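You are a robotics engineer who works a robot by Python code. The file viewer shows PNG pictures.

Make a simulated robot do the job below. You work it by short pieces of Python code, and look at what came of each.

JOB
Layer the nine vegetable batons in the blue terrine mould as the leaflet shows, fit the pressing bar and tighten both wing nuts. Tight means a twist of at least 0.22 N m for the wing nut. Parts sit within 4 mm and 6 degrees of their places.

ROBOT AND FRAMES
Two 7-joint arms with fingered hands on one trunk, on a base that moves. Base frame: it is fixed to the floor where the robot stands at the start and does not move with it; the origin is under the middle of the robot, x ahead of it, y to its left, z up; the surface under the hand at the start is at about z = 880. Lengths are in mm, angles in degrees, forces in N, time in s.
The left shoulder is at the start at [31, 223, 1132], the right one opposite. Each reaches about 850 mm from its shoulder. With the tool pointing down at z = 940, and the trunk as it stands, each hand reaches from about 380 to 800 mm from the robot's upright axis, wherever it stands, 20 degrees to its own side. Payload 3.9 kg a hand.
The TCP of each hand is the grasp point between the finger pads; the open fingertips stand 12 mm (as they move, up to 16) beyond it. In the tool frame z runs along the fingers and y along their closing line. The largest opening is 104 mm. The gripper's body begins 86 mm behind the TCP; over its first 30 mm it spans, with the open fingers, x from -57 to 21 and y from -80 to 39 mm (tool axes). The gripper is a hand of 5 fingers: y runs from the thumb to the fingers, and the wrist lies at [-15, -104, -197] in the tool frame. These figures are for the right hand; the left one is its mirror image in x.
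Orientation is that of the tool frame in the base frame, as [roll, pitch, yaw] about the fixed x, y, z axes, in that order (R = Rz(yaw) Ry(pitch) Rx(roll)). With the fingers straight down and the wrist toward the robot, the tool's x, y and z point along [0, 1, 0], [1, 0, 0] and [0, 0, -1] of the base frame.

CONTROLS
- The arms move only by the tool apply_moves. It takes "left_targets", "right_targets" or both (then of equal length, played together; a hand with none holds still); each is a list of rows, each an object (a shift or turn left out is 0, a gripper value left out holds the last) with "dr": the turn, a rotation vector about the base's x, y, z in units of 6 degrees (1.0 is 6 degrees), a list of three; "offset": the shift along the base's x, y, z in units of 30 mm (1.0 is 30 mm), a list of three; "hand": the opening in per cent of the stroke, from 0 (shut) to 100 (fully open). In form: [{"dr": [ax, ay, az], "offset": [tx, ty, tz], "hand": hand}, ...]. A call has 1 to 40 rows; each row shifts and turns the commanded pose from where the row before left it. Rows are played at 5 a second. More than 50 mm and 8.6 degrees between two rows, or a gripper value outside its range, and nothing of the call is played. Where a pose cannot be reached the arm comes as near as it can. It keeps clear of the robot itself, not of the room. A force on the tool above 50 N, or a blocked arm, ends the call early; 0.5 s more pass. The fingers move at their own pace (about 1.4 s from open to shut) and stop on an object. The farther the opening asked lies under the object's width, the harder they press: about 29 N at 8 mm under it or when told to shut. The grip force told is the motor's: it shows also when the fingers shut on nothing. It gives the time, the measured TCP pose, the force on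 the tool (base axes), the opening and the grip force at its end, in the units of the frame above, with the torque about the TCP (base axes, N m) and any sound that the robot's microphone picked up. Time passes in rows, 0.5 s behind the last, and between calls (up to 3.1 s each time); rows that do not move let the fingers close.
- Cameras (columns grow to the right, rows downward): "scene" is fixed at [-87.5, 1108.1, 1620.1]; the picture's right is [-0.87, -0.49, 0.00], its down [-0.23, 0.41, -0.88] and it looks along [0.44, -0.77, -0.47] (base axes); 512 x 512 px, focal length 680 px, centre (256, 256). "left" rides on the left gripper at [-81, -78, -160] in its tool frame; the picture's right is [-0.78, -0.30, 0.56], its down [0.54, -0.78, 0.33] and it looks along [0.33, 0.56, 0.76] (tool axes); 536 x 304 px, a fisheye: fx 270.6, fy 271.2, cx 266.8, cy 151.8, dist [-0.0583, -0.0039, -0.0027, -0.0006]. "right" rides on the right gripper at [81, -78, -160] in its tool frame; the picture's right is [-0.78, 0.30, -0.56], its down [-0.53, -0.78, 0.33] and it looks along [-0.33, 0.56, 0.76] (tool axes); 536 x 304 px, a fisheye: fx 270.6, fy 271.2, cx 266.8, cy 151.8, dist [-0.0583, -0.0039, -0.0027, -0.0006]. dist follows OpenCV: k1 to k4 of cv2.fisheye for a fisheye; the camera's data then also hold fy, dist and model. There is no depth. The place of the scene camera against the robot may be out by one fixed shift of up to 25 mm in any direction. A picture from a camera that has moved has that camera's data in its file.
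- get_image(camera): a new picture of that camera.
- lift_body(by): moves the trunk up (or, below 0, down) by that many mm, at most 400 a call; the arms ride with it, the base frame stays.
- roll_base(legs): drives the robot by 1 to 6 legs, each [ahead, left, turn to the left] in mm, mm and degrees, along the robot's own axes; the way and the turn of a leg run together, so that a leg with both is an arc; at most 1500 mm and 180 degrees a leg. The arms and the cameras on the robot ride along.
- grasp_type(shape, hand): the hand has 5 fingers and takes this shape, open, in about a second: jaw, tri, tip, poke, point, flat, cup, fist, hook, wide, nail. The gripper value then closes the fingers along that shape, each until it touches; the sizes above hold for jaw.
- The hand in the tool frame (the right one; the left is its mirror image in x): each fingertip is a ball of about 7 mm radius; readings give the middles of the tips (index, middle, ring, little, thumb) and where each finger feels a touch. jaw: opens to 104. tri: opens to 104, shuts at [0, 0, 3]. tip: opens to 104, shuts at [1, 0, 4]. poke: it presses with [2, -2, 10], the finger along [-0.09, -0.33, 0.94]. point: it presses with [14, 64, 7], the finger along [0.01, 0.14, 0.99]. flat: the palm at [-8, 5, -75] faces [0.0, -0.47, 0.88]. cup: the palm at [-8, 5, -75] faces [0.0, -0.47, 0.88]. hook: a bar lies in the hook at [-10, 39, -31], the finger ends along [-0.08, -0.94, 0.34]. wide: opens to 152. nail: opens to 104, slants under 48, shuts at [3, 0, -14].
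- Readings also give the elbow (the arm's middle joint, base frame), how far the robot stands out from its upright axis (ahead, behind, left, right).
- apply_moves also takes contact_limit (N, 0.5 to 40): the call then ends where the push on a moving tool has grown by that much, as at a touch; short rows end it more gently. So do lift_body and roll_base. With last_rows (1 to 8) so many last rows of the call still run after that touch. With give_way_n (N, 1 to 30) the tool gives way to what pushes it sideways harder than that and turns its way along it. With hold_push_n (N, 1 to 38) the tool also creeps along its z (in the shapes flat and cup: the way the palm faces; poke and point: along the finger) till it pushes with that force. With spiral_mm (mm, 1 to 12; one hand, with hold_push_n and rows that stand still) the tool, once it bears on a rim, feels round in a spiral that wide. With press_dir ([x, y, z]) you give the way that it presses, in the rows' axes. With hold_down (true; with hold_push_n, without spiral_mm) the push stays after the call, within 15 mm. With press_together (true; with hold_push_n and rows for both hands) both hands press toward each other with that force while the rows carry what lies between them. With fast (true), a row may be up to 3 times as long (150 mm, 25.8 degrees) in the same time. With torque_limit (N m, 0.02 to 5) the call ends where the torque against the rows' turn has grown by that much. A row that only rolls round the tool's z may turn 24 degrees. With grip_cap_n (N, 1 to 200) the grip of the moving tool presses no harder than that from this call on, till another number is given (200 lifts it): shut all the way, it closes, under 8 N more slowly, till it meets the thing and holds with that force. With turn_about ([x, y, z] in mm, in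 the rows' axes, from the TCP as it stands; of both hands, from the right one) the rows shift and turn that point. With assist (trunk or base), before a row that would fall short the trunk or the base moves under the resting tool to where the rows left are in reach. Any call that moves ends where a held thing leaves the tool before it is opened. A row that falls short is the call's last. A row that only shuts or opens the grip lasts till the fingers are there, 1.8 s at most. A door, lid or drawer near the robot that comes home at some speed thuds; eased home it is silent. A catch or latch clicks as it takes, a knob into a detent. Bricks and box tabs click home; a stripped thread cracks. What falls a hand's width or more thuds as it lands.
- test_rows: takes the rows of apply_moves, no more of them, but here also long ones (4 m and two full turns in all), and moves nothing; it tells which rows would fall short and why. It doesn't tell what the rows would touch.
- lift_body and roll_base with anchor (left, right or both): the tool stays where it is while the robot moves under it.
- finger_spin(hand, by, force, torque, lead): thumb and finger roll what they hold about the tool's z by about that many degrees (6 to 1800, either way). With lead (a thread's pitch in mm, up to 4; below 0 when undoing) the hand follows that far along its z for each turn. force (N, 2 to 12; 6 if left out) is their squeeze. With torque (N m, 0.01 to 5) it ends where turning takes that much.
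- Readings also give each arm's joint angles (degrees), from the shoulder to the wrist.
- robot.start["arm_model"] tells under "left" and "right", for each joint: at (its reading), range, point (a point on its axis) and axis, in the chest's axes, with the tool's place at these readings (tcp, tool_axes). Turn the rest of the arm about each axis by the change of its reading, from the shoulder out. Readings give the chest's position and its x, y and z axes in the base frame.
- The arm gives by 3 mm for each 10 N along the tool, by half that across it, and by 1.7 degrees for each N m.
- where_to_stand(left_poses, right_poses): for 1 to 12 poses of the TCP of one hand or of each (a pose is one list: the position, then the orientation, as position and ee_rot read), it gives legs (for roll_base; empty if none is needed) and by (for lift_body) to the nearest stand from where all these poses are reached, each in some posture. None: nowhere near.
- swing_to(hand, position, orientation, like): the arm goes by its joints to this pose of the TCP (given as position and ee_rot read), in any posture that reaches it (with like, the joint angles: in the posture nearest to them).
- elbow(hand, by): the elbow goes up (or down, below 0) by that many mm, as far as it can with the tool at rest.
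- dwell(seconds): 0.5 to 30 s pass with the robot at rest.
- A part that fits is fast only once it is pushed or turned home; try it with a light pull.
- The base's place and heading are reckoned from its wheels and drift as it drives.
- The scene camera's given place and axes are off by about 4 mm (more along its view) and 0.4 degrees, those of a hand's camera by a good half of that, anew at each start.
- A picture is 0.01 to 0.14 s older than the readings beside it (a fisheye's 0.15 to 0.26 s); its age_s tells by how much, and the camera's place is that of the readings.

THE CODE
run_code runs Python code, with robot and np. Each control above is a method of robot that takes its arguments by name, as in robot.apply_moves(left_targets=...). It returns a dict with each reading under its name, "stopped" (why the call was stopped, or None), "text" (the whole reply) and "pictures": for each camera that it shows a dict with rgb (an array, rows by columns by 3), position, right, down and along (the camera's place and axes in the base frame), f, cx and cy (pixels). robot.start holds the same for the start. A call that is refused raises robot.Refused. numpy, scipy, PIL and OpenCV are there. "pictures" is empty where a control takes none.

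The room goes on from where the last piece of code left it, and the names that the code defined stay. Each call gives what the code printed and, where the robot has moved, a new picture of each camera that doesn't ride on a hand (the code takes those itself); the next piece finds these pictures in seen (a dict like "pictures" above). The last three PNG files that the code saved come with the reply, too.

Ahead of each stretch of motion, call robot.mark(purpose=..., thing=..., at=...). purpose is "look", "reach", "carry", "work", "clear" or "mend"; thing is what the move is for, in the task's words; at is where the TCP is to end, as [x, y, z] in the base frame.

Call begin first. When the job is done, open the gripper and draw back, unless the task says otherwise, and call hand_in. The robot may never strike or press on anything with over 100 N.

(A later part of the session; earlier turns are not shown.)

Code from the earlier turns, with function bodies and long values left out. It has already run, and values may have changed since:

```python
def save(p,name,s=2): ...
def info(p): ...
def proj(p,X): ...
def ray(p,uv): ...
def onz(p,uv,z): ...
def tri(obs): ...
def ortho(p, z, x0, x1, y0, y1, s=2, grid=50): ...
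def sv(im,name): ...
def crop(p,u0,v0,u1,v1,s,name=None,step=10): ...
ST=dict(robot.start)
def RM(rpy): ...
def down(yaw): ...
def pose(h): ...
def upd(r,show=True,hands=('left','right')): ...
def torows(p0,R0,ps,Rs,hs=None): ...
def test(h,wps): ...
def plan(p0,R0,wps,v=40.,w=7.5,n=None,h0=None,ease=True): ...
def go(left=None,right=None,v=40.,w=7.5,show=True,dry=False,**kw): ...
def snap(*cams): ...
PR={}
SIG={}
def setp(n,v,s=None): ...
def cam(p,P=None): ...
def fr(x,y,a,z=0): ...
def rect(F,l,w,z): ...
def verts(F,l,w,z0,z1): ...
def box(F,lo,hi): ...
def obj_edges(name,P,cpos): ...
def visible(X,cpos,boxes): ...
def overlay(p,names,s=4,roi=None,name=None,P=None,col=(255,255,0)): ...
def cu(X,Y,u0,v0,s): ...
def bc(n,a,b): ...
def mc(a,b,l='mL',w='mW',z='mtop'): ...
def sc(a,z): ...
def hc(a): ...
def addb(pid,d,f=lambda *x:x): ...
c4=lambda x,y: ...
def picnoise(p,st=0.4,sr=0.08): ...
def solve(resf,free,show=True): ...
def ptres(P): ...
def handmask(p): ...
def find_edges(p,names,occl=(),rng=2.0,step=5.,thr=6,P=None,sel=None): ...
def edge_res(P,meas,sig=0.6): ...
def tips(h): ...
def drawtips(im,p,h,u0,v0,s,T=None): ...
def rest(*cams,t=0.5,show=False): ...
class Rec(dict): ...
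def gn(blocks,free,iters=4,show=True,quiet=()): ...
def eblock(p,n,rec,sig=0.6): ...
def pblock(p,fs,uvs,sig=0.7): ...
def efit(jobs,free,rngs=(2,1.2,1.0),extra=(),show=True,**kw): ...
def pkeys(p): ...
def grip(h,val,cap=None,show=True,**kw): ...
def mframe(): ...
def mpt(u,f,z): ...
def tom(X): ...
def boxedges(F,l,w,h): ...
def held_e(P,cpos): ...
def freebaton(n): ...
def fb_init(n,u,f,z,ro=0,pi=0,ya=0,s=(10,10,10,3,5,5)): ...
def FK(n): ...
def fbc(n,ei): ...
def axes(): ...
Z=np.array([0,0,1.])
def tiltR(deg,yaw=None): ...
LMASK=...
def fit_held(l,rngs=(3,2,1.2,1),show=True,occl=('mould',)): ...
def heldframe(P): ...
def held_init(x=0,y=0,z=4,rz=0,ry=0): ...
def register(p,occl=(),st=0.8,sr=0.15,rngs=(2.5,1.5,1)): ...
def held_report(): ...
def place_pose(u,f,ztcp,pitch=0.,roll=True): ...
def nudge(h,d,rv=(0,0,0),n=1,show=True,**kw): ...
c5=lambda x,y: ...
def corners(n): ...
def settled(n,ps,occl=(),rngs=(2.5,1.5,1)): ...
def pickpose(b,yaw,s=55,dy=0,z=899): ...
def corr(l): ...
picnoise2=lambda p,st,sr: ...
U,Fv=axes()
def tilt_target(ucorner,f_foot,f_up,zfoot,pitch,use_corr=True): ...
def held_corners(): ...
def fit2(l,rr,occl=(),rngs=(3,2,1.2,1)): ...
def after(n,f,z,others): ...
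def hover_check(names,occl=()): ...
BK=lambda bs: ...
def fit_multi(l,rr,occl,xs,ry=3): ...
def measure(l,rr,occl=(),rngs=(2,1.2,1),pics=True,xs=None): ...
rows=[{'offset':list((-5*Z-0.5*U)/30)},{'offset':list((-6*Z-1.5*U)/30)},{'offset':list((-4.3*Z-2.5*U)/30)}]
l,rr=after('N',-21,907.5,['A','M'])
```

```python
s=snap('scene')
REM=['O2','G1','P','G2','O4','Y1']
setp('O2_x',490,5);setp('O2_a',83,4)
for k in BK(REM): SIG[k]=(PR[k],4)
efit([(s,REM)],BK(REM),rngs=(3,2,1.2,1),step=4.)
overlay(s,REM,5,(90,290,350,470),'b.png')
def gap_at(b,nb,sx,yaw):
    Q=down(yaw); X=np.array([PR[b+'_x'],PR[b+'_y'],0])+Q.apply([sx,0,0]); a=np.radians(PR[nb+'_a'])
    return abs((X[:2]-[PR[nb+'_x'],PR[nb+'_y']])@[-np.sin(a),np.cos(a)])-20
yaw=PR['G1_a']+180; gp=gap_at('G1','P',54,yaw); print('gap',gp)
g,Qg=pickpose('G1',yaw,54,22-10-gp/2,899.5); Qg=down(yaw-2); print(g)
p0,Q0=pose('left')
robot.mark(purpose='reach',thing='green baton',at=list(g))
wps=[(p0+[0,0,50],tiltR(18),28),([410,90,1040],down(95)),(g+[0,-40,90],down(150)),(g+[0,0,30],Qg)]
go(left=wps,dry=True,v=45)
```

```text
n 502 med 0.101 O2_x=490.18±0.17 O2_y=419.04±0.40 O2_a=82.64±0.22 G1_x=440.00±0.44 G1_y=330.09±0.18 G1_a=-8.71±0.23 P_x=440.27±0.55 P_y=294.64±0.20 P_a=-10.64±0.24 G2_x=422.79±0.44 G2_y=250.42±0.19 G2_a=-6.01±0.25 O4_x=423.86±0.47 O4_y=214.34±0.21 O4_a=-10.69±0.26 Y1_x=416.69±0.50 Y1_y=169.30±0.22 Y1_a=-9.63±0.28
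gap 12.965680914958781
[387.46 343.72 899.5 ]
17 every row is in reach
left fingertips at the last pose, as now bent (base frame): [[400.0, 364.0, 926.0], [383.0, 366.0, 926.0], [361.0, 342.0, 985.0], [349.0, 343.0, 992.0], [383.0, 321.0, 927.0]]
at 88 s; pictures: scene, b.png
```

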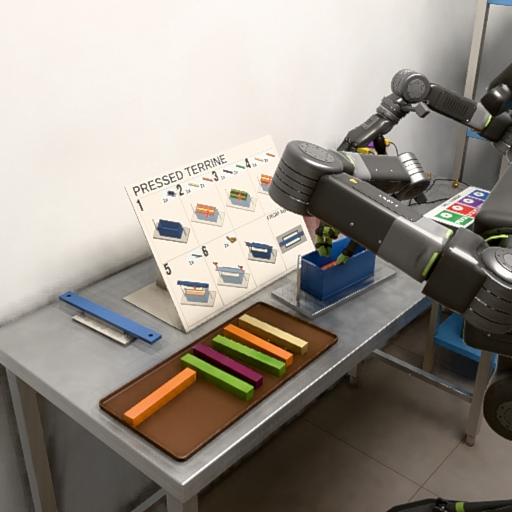

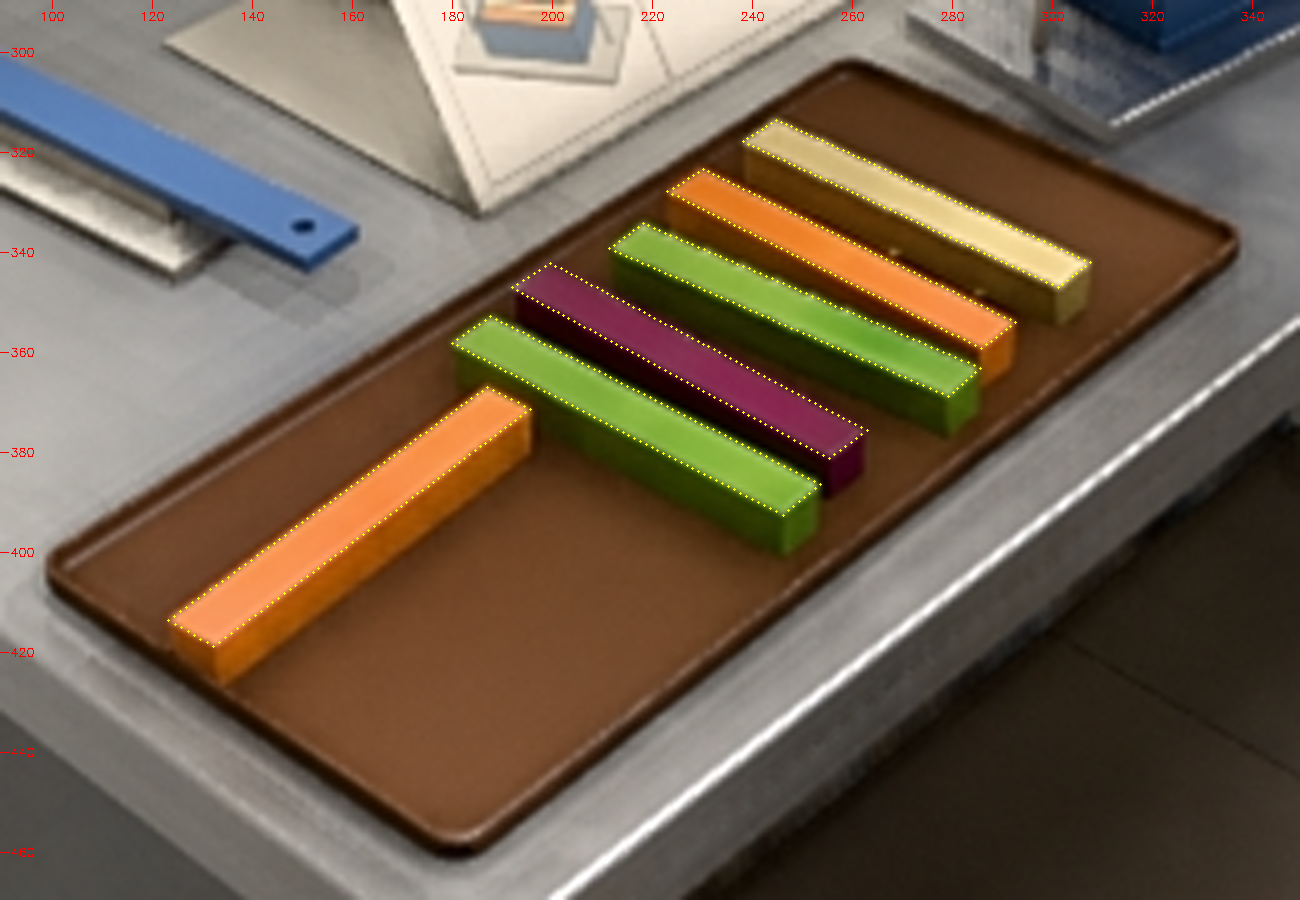

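```python
r=go(left=wps,v=45)
print(r['left_joint angles'],r['left_elbow'],r['left_fingertips'])
l=hover_check(['G1','P','O2','G2'])
```

```text
t 92.1 stopped: None
  left [386.7, 344.9, 928.2] [-179.9, -0.1, 169.3] F [0.4, 0.1, 0.2] M [0.04, -0.02, 0.03] gap 29.9 grip 0.1
   left joints allow a turn about the tool's z of [300.0, -40.0]
[116.9, 60.3, -118.0, 126.1, 71.7, -106.4, 141.2] [200.3, 499.1, 1193.6] [[-7.9, 22.2, 3.2], [7.8, 21.7, 3.7], [25.3, -7.1, -54.9], [36.8, -8.5, -62.3], [-0.4, -23.3, 3.1]]
corr (array([ 2.5 , -0.49,  0.77]), array([ 0.1 , -0.13, -0.04]))
at 93 s; pictures: scene, a.png
```

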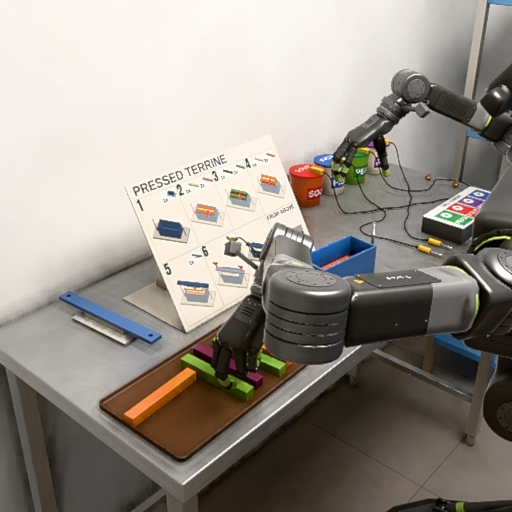

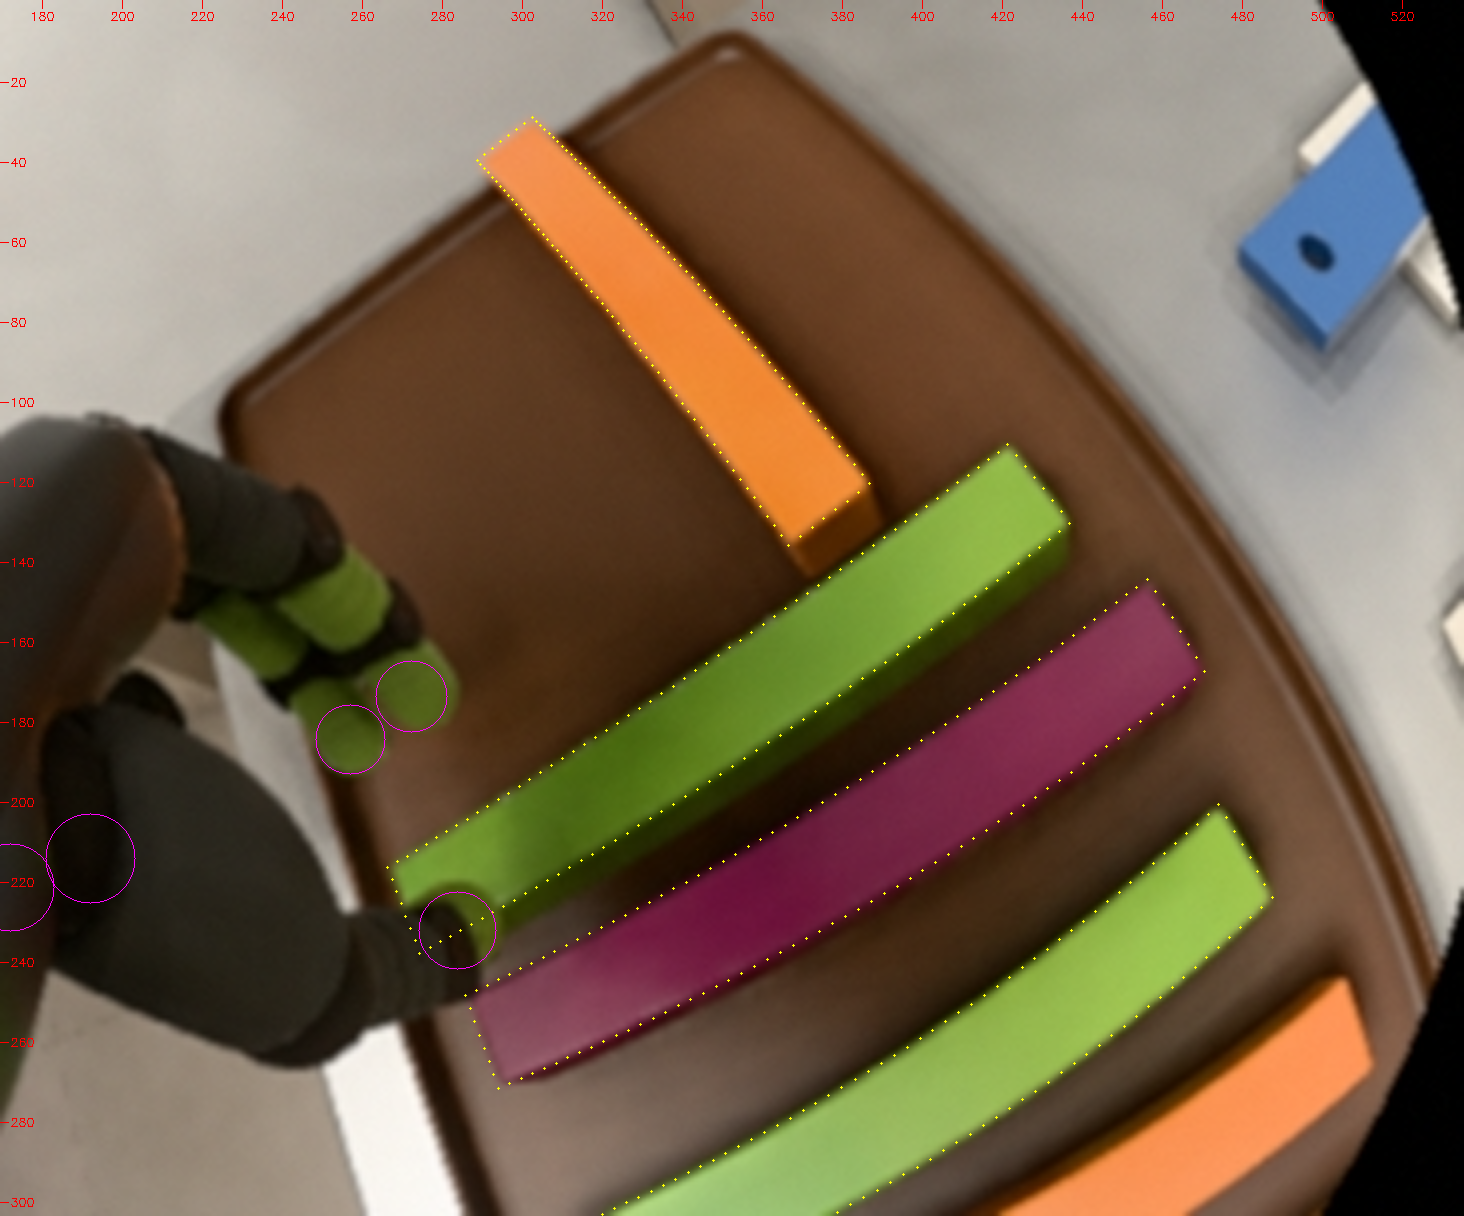

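```python
def bframe(b,s,side,z,rev=True):
    Q=down(PR[b+'_a']+(180 if rev else 0)); return np.array([PR[b+'_x'],PR[b+'_y'],z])+Q.apply([s,side,0]),Q.apply([0,1,0])
dcorr=corr(l)[0]; p0,Q0=pose('left'); thumb=np.array(ST['left_fingertips'][4])
tp,ny=bframe('G1',54,-10-gp/2,907.5)
p1=tp-Q0.apply(thumb)-dcorr; print(p1)
r=go(left=[(p1+[0,0,8],Q0),(p1,Q0)],v=8,contact_limit=1.8)
print(tips('left')[4]+dcorr,tp)
```

```text
[385.53 345.44 909.79]
t 93.9 stopped: None
  left [385.6, 344.9, 911.5] [-179.9, 0.0, 169.4] F [-0.8, -0.8, 0.0] M [0.0, 0.0, -0.03] gap 29.9 grip 0.0
   left joints allow a turn about the tool's z of [300.0, -30.0]
[384.2  321.43 909.21] [384.13 321.97 907.5 ]
at 94 s; pictures: scene
```

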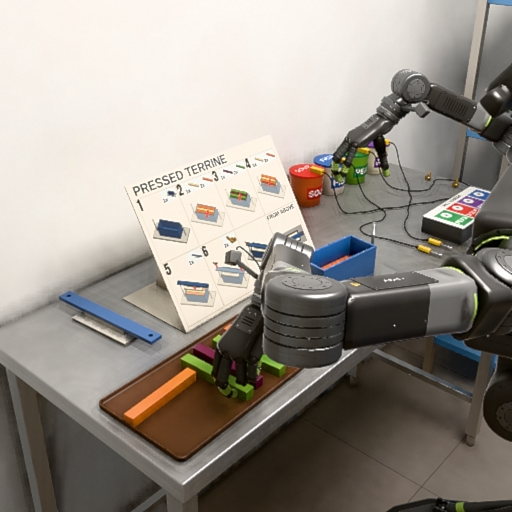

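```python
rows=[{'offset':list((3.5*ny-1.5*Z)/30)},{'offset':list((4.5*ny-0.7*Z)/30),'dr':[0,0,-1/6]},{'offset':list((-3.0*ny-1.5*Z)/30),'dr':[0,0,-0.5/6]},{'offset':list((-0.5*ny-4.5*Z)/30)},{'offset':list((-4.0*Z)/30)}]
r=upd(robot.apply_moves(left_targets=rows,contact_limit=4),hands=('left',))
l=rest('left',show=True); l['maskpoly']=LMASK; picnoise(l,1.2,0.15)
efit([(l,['O2','G2','O4'])],pkeys(l),rngs=(4,2.5,1.5,1),show=False); print('corr',corr(l))
sv(drawtips(overlay(l,['G1','P','O2','G2'],4,(170,0,536,304)),dict(l,id=-1),'left',170,0,4),'a.png')
```

```text
t 95.3 stopped: None
  left [386.6, 348.8, 898.0] [-179.9, -0.3, 168.1] F [0.3, 0.5, 0.4] M [0.01, -0.01, -0.01] gap 29.9 grip 0.0
   left joints allow a turn about the tool's z of [290.0, -40.0]
t 95.8 stopped: None
  left [386.8, 348.6, 898.2] [-179.9, -0.3, 168.1] F [-0.1, -0.2, -0.5] M [0.03, 0.04, 0.0] gap 29.9 grip 0.0
  right [430.9, -296.2, 1053.7] [-179.9, -0.3, 134.9] F [-0.6, -1.0, 0.2] M [0.01, 0.0, -0.02] gap 103.9 grip 0.1
   left_mean force [-0.52, 0.05, -0.05]
   right_mean force [0.02, -0.3, -0.05]
corr (array([ 1.74, -0.02,  0.44]), array([ 0.12, -0.05, -0.19]))
at 96 s; pictures: scene, a.png
```

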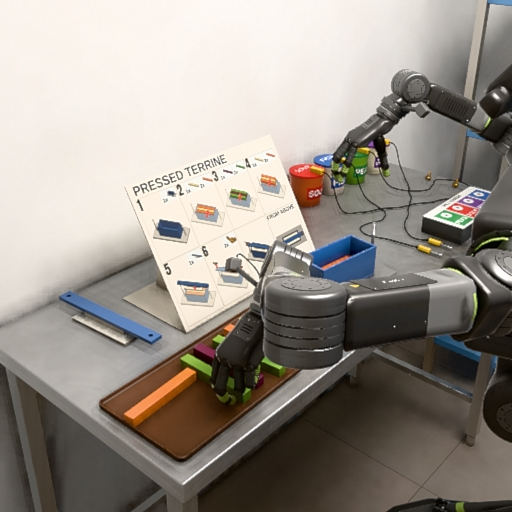

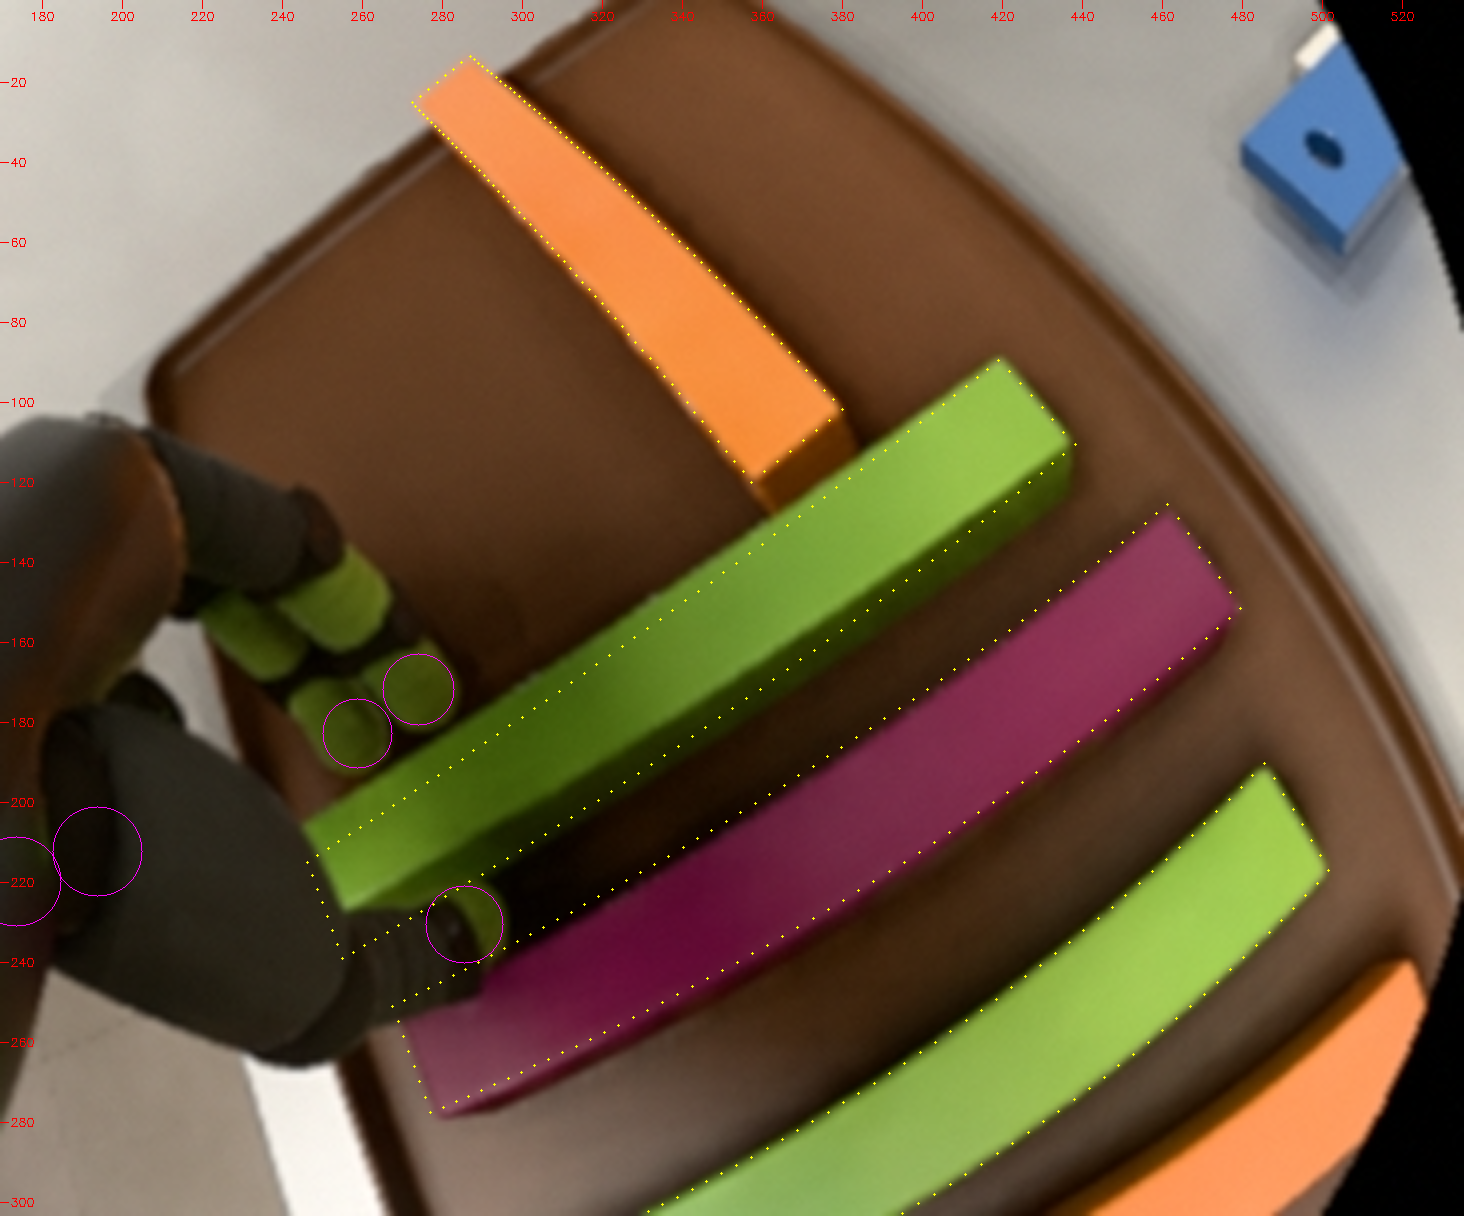

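```python
r=grip('left',0,15)
assert 12<r['left_finger_gap']<19 and all(r['left_touch'][i] is not None for i in(0,1,4)) and abs(r['left_force'][2])<2
held_init(-53,-0.3,4.5,0,3.5)
pa,Qa=tilt_target(-66,16,17.5,936,22,False); print(tom(pa),Qa.as_euler('xyz',degrees=True))
p0,Q0=pose('left')
robot.mark(purpose='carry',thing='green baton',at=list(mpt(43,21,980)))
wps=[(p0+[0,0,45],Q0),([385,280,1020],down(140)),([405,140,1052],down(95)),(mpt(75,12,1046),tiltR(4,73)),(pa+[0,0,18],tiltR(13)),(pa,Qa)]
go(left=wps,w=7,dry=True)
r=go(left=wps,w=7)
l,rr=rest('left','right',show=True)
L1=['A','M','N']
measure(l,rr,L1,xs=(-50,-53,-56))
```

```text
t 97.0 stopped: None
  left [386.8, 348.6, 898.1] [-179.9, -0.3, 168.1] F [-0.8, 0.5, -0.3] M [-0.02, 0.0, -0.02] gap 17.6 grip 15.4
   left_mean force [0.15, -0.02, 0.19]
   left_touch [[-8.8, 9.4, 4.1], [8.6, 9.0, 4.0], None, None, [0.5, -11.4, 2.2]]
   right_mean force [-0.21, 0.12, -0.02]
   left joints allow a turn about the tool's z of [290.0, -40.0]
  tips [[-8.4, 14.3, 4.4], [8.8, 14.2, 3.7], [24.8, -7.0, -58.0], [35.4, -8.5, -63.3], [-0.9, -15.8, 2.0]]
[ 54.99  17.56 997.49] [180.   -18.5   70.44]
19 every row is in reach
left fingertips at the last pose, as now bent (base frame): [[439.0, -42.0, 992.0], [444.0, -26.0, 998.0], [423.0, -23.0, 1061.0], [425.0, -15.0, 1071.0], [413.0, -25.0, 997.0]]
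t 101.9 stopped: None
  left [428.1, -30.6, 997.0] [-179.9, -18.1, 70.0] F [-0.2, 0.1, -0.2] M [0.03, 0.0, -0.01] gap 15.0 grip 15.2
   left_touch [[-8.3, 9.2, 4.6], [9.0, 9.4, 3.2], None, None, [-0.2, -10.8, 2.8]]
   left joints allow a turn about the tool's z of [180.0, -90.0]
t 102.4 stopped: None
  left [428.2, -30.6, 997.2] [-179.9, -18.1, 70.0] F [0.1, -0.9, -0.1] M [0.03, -0.03, 0.01] gap 15.0 grip 14.8
  right [431.0, -295.9, 1052.7] [180.0, -0.3, 134.9] F [-0.1, 0.2, 0.6] M [-0.01, -0.01, 0.02] gap 103.9 grip 0.0
   left_mean force [0.12, -0.35, -0.54]
   left_touch [[-8.4, 9.2, 4.3], [9.6, 9.5, 3.8], None, None, [-0.4, -11.1, 3.4]]
   right_mean force [0.23, 0.08, 0.54]
 reg left [-0.64  0.23  1.27  0.11 -0.03  0.03]
 reg right [-0.08  0.16 -0.03 -0.23  0.01 -0.05]
 tcp corr (u,f,z) [ 1.07  1.11 -0.22]
n 212 med 0.189 h_x=-54.65±0.14 h_y=-1.23±0.19 h_z=3.01±0.49 h_rx=-1.55±0.25 h_ry=3.74±0.33 h_rz=-0.35±0.13
 held centre(u,f,z) [  6.75  16.43 973.79] ends [  76.36   17.28 1001.69] [-62.87  15.58 945.9 ] roll(far side up) 1.5
  foot: top corner u -66.6, bottom edge u -59.1 z 936.6, f 15.9 | upper: bottom edge u 80.1 z 992.4 f 17.6
at 102 s; pictures: scene, a.png, b.png
```

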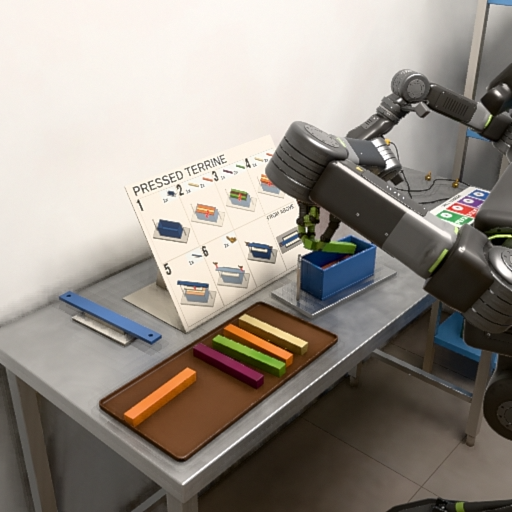

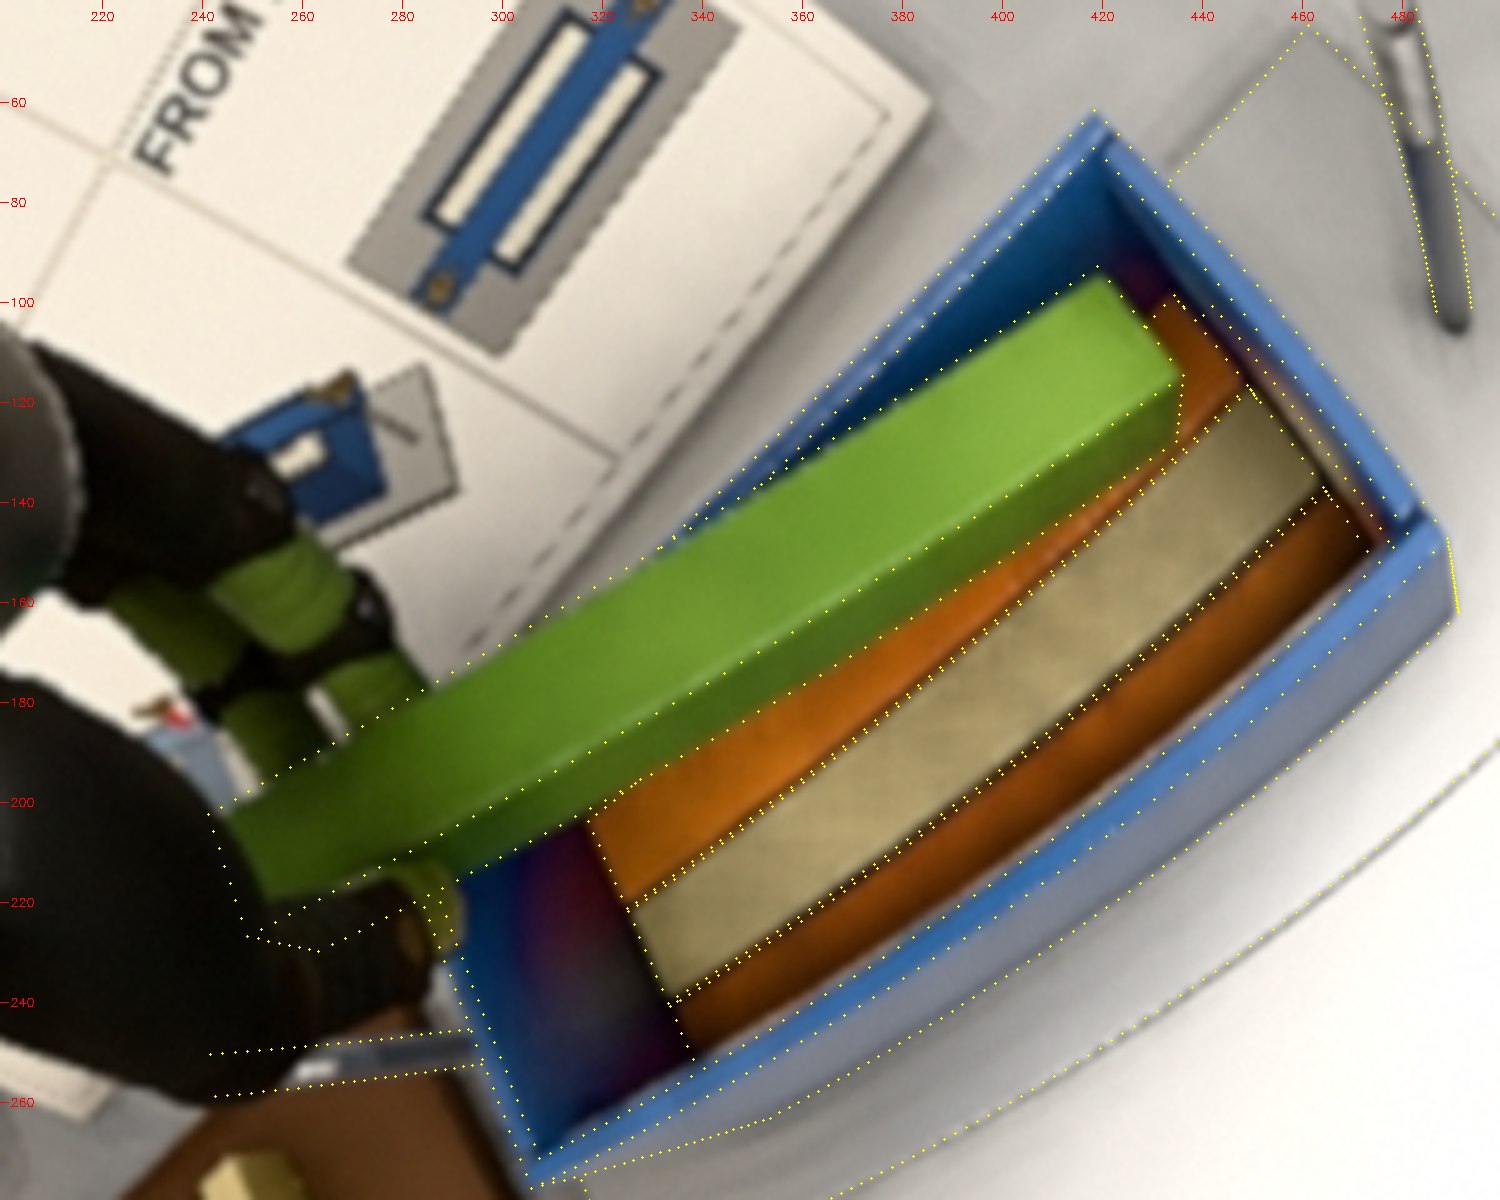

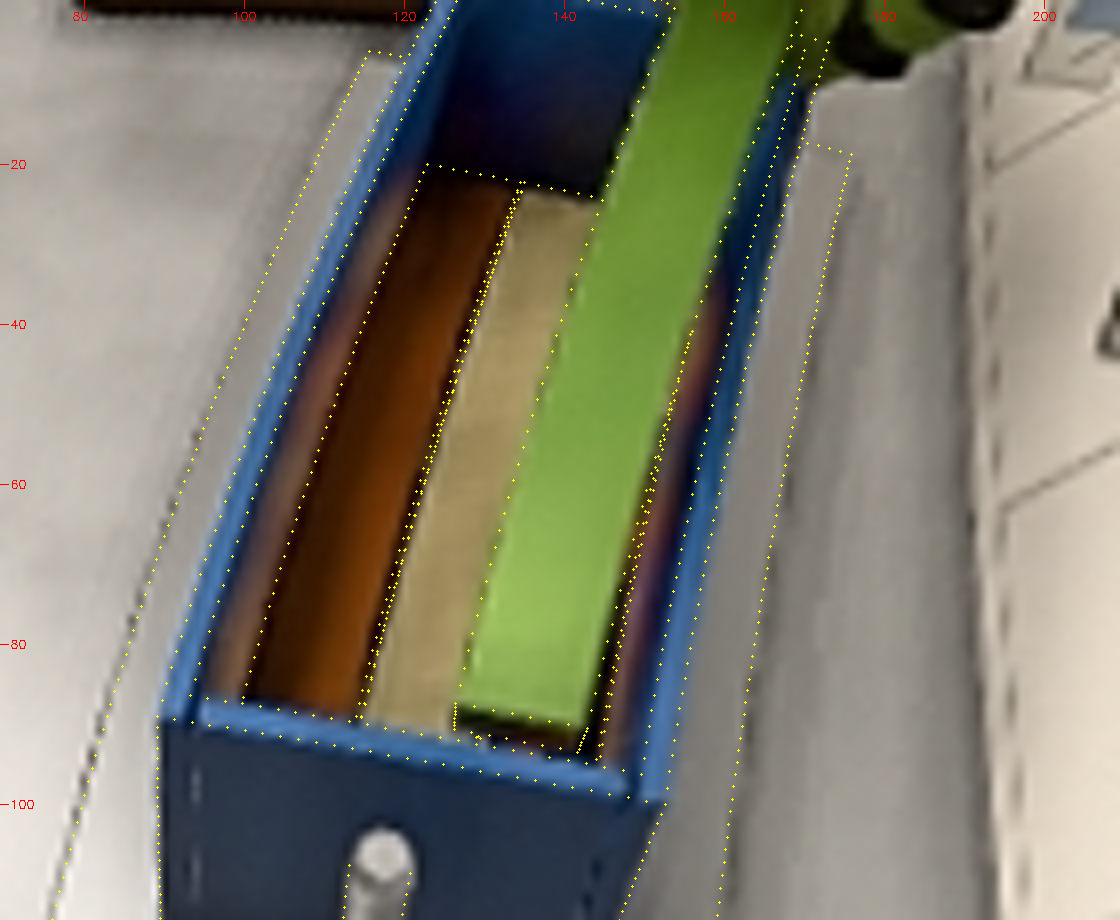

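```python
def tips_at(w): return tom(w[0]+w[1].apply(np.array(ST['left_fingertips'])))[[0,1,4]]
w1=tilt_target(-70,22.3,20.0,927,22.6); w2=tilt_target(-75,22.5,20.4,919.5,23)
print(tips_at(w2))
robot.mark(purpose='carry',thing='green baton',at=list(w2[0]))
r=go(left=[w1,w2],v=8,contact_limit=3)
l,rr=rest('left','right',show=True)
measure(l,rr,L1,rngs=(4,3,2,1.2,1)); print(tom(tips('left'))[[0,1,4]])
```

```text
[[ 40.02  35.13 975.06]
 [ 56.02  34.87 981.39]
 [ 46.59   4.11 979.84]]
t 103.9 stopped: None
  left [428.0, -40.9, 984.0] [-178.4, -19.4, 72.0] F [-0.4, -0.1, -1.6] M [0.03, -0.03, 0.0] gap 16.1 grip 14.9
   left_touch [[-7.9, 8.7, 3.8], [9.1, 9.0, 3.6], None, None, [-0.1, -11.6, 3.7]]
   left joints allow a turn about the tool's z of [170.0, -80.0]
t 104.4 stopped: None
  left [428.0, -41.0, 983.9] [-178.4, -19.4, 72.0] F [-0.6, 0.2, -0.7] M [0.02, 0.04, 0.01] gap 16.1 grip 14.6
  right [431.0, -295.9, 1052.8] [180.0, -0.3, 134.9] F [-0.4, -0.4, 0.1] M [0.0, -0.02, -0.01] gap 103.9 grip 0.0
   left_mean force [-0.06, -0.15, -0.76]
   left_touch [[-7.8, 8.9, 3.8], [8.8, 8.5, 3.6], None, None, [0.4, -10.2, 2.9]]
   right_mean force [-0.52, -0.06, -0.4]
 reg left [-1.01  0.82  1.08  0.12  0.15 -0.02]
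 reg right [-0.08  0.36 -0.26 -0.21  0.03 -0.  ]
 tcp corr (u,f,z) [ 1.18  0.43 -0.38]
n 198 med 0.111 h_x=-52.43±0.21 h_y=0.48±0.18 h_z=2.60±0.52 h_rx=-1.87±0.24 h_ry=1.53±0.47 h_rz=1.66±0.16
 held centre(u,f,z) [ -1.44  20.34 962.49] ends [ 68.7   21.5  989.04] [-71.58  19.17 935.95] roll(far side up) -0.3
  foot: top corner u -75.1, bottom edge u -68.0 z 926.5, f 19.2 | upper: bottom edge u 72.3 z 979.6 f 21.5
[[ 40.07  33.2  976.85]
 [ 54.99  34.27 982.7 ]
 [ 45.85   4.49 982.87]]
at 104 s; pictures: scene, a.png, b.png
```

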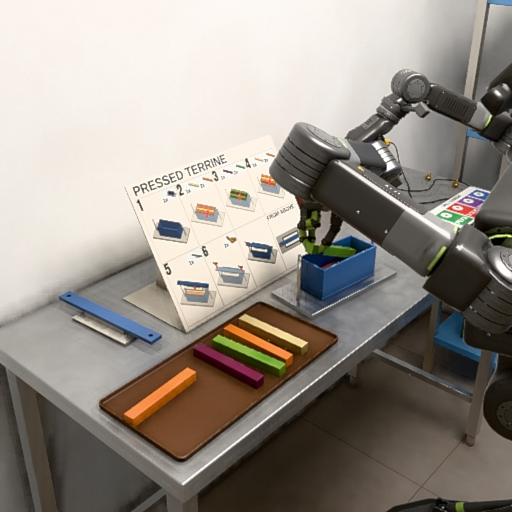

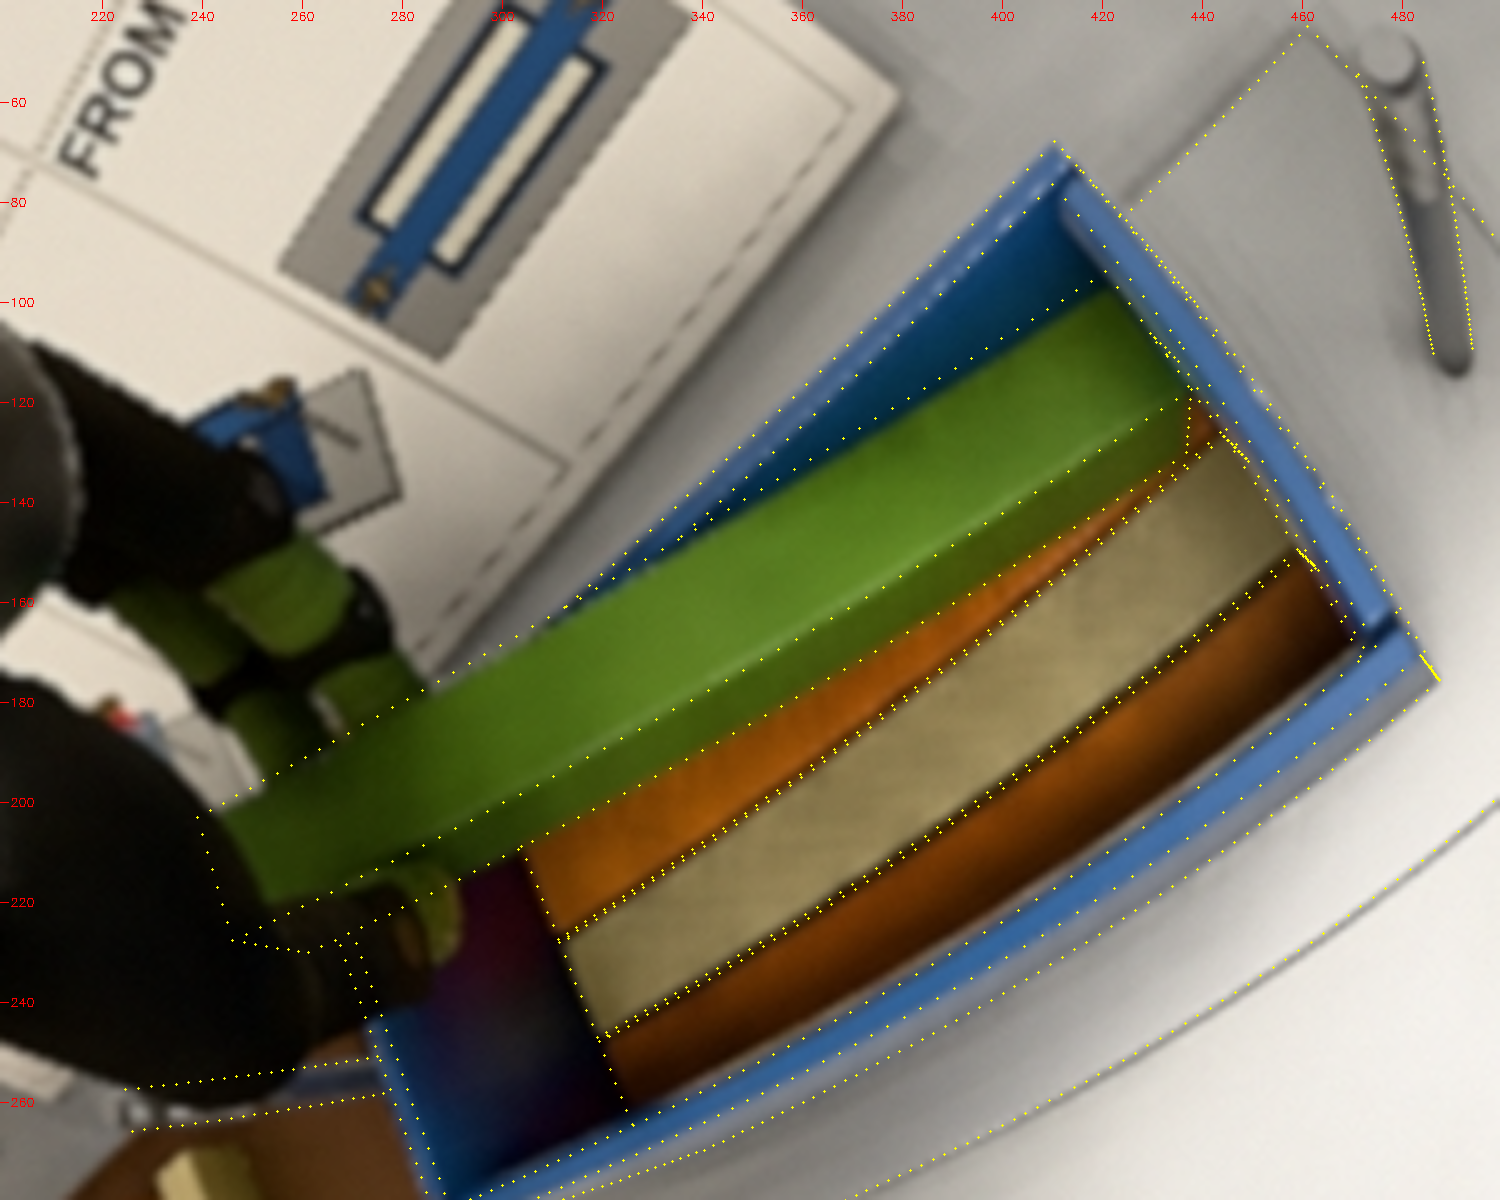

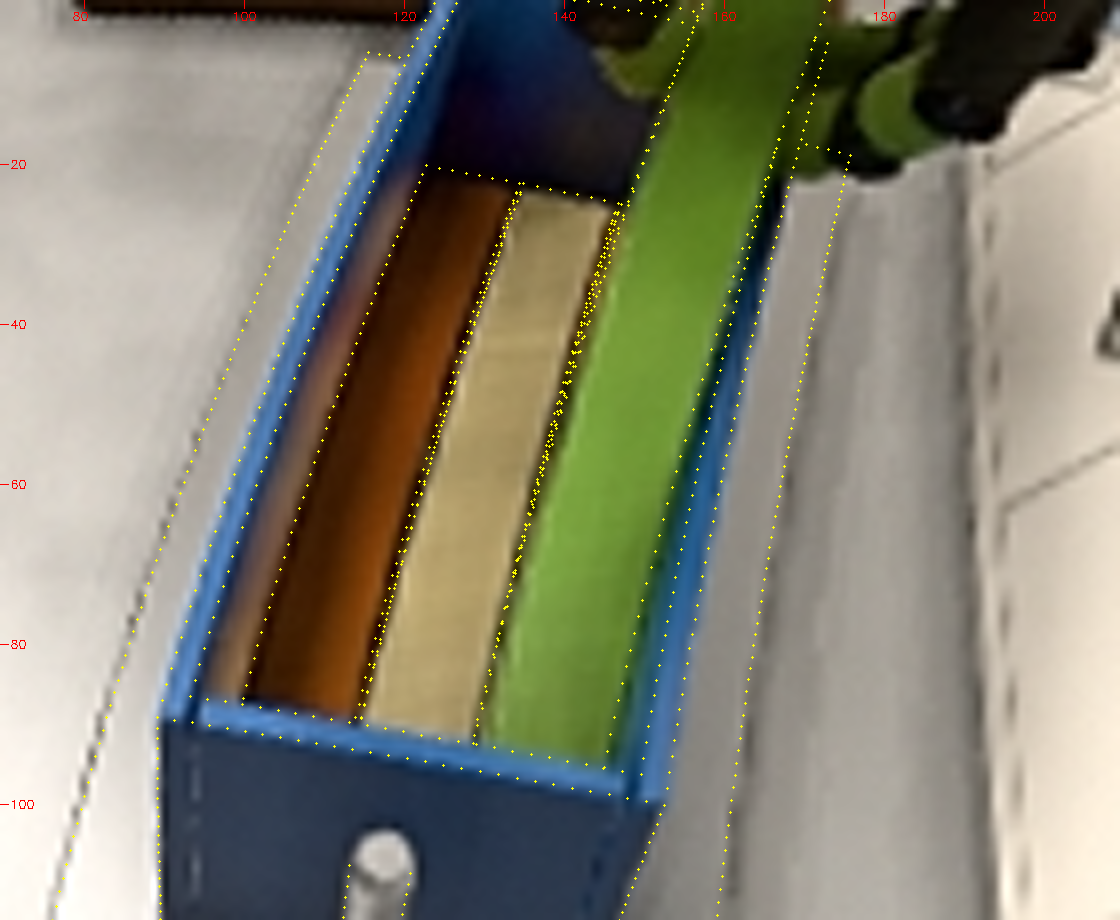

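```python
r=nudge('left',-1.0*U-3.0*Z,contact_limit=3)
robot.mark(purpose='clear',thing='green baton',at=list(pose('left')[0]))
r=grip('left',28)
l,rr=after('A2',21,927.6,L1)
```

```text
t 105.0 stopped: None
  left [428.1, -41.5, 981.3] [-178.5, -19.3, 72.0] F [-0.3, 0.2, 0.0] M [0.0, -0.03, 0.0] gap 16.1 grip 14.8
   left_touch [[-7.5, 8.7, 3.6], [7.7, 9.0, 3.1], None, None, [0.7, -11.1, 3.2]]
   left joints allow a turn about the tool's z of [170.0, -80.0]
t 106.5 stopped: None
  left [427.9, -41.7, 981.2] [-178.4, -19.3, 71.9] F [-0.6, -0.2, -1.0] M [-0.02, -0.01, 0.02] gap 29.6 grip 0.1
   left_mean force [-0.03, 0.29, -0.24]
   right_mean force [-0.1, -0.21, 0.11]
   left joints allow a turn about the tool's z of [170.0, -80.0]
  tips [[-7.7, 21.2, 3.9], [7.6, 20.6, 3.8], [24.8, -7.3, -55.0], [36.3, -7.8, -63.8], [-0.2, -23.4, 2.4]]
t 107.0 stopped: None
  left [428.5, -41.1, 979.2] [-178.4, -19.3, 71.9] F [0.7, 0.2, 0.2] M [0.02, -0.01, -0.03] gap 29.6 grip 0.0
  right [431.1, -295.9, 1052.8] [180.0, -0.3, 134.9] F [0.7, 0.1, 0.0] M [0.01, 0.01, -0.02] gap 103.9 grip 0.1
   left_mean force [-0.15, -0.12, 0.48]
   right_mean force [0.41, -0.28, -0.12]
 reg left [-0.83  0.84 -0.78  0.1   0.19 -0.05]
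 reg right [-0.18  0.47 -0.23 -0.18  0.02 -0.01]
at 107 s; pictures: scene, a.png, b.png
```

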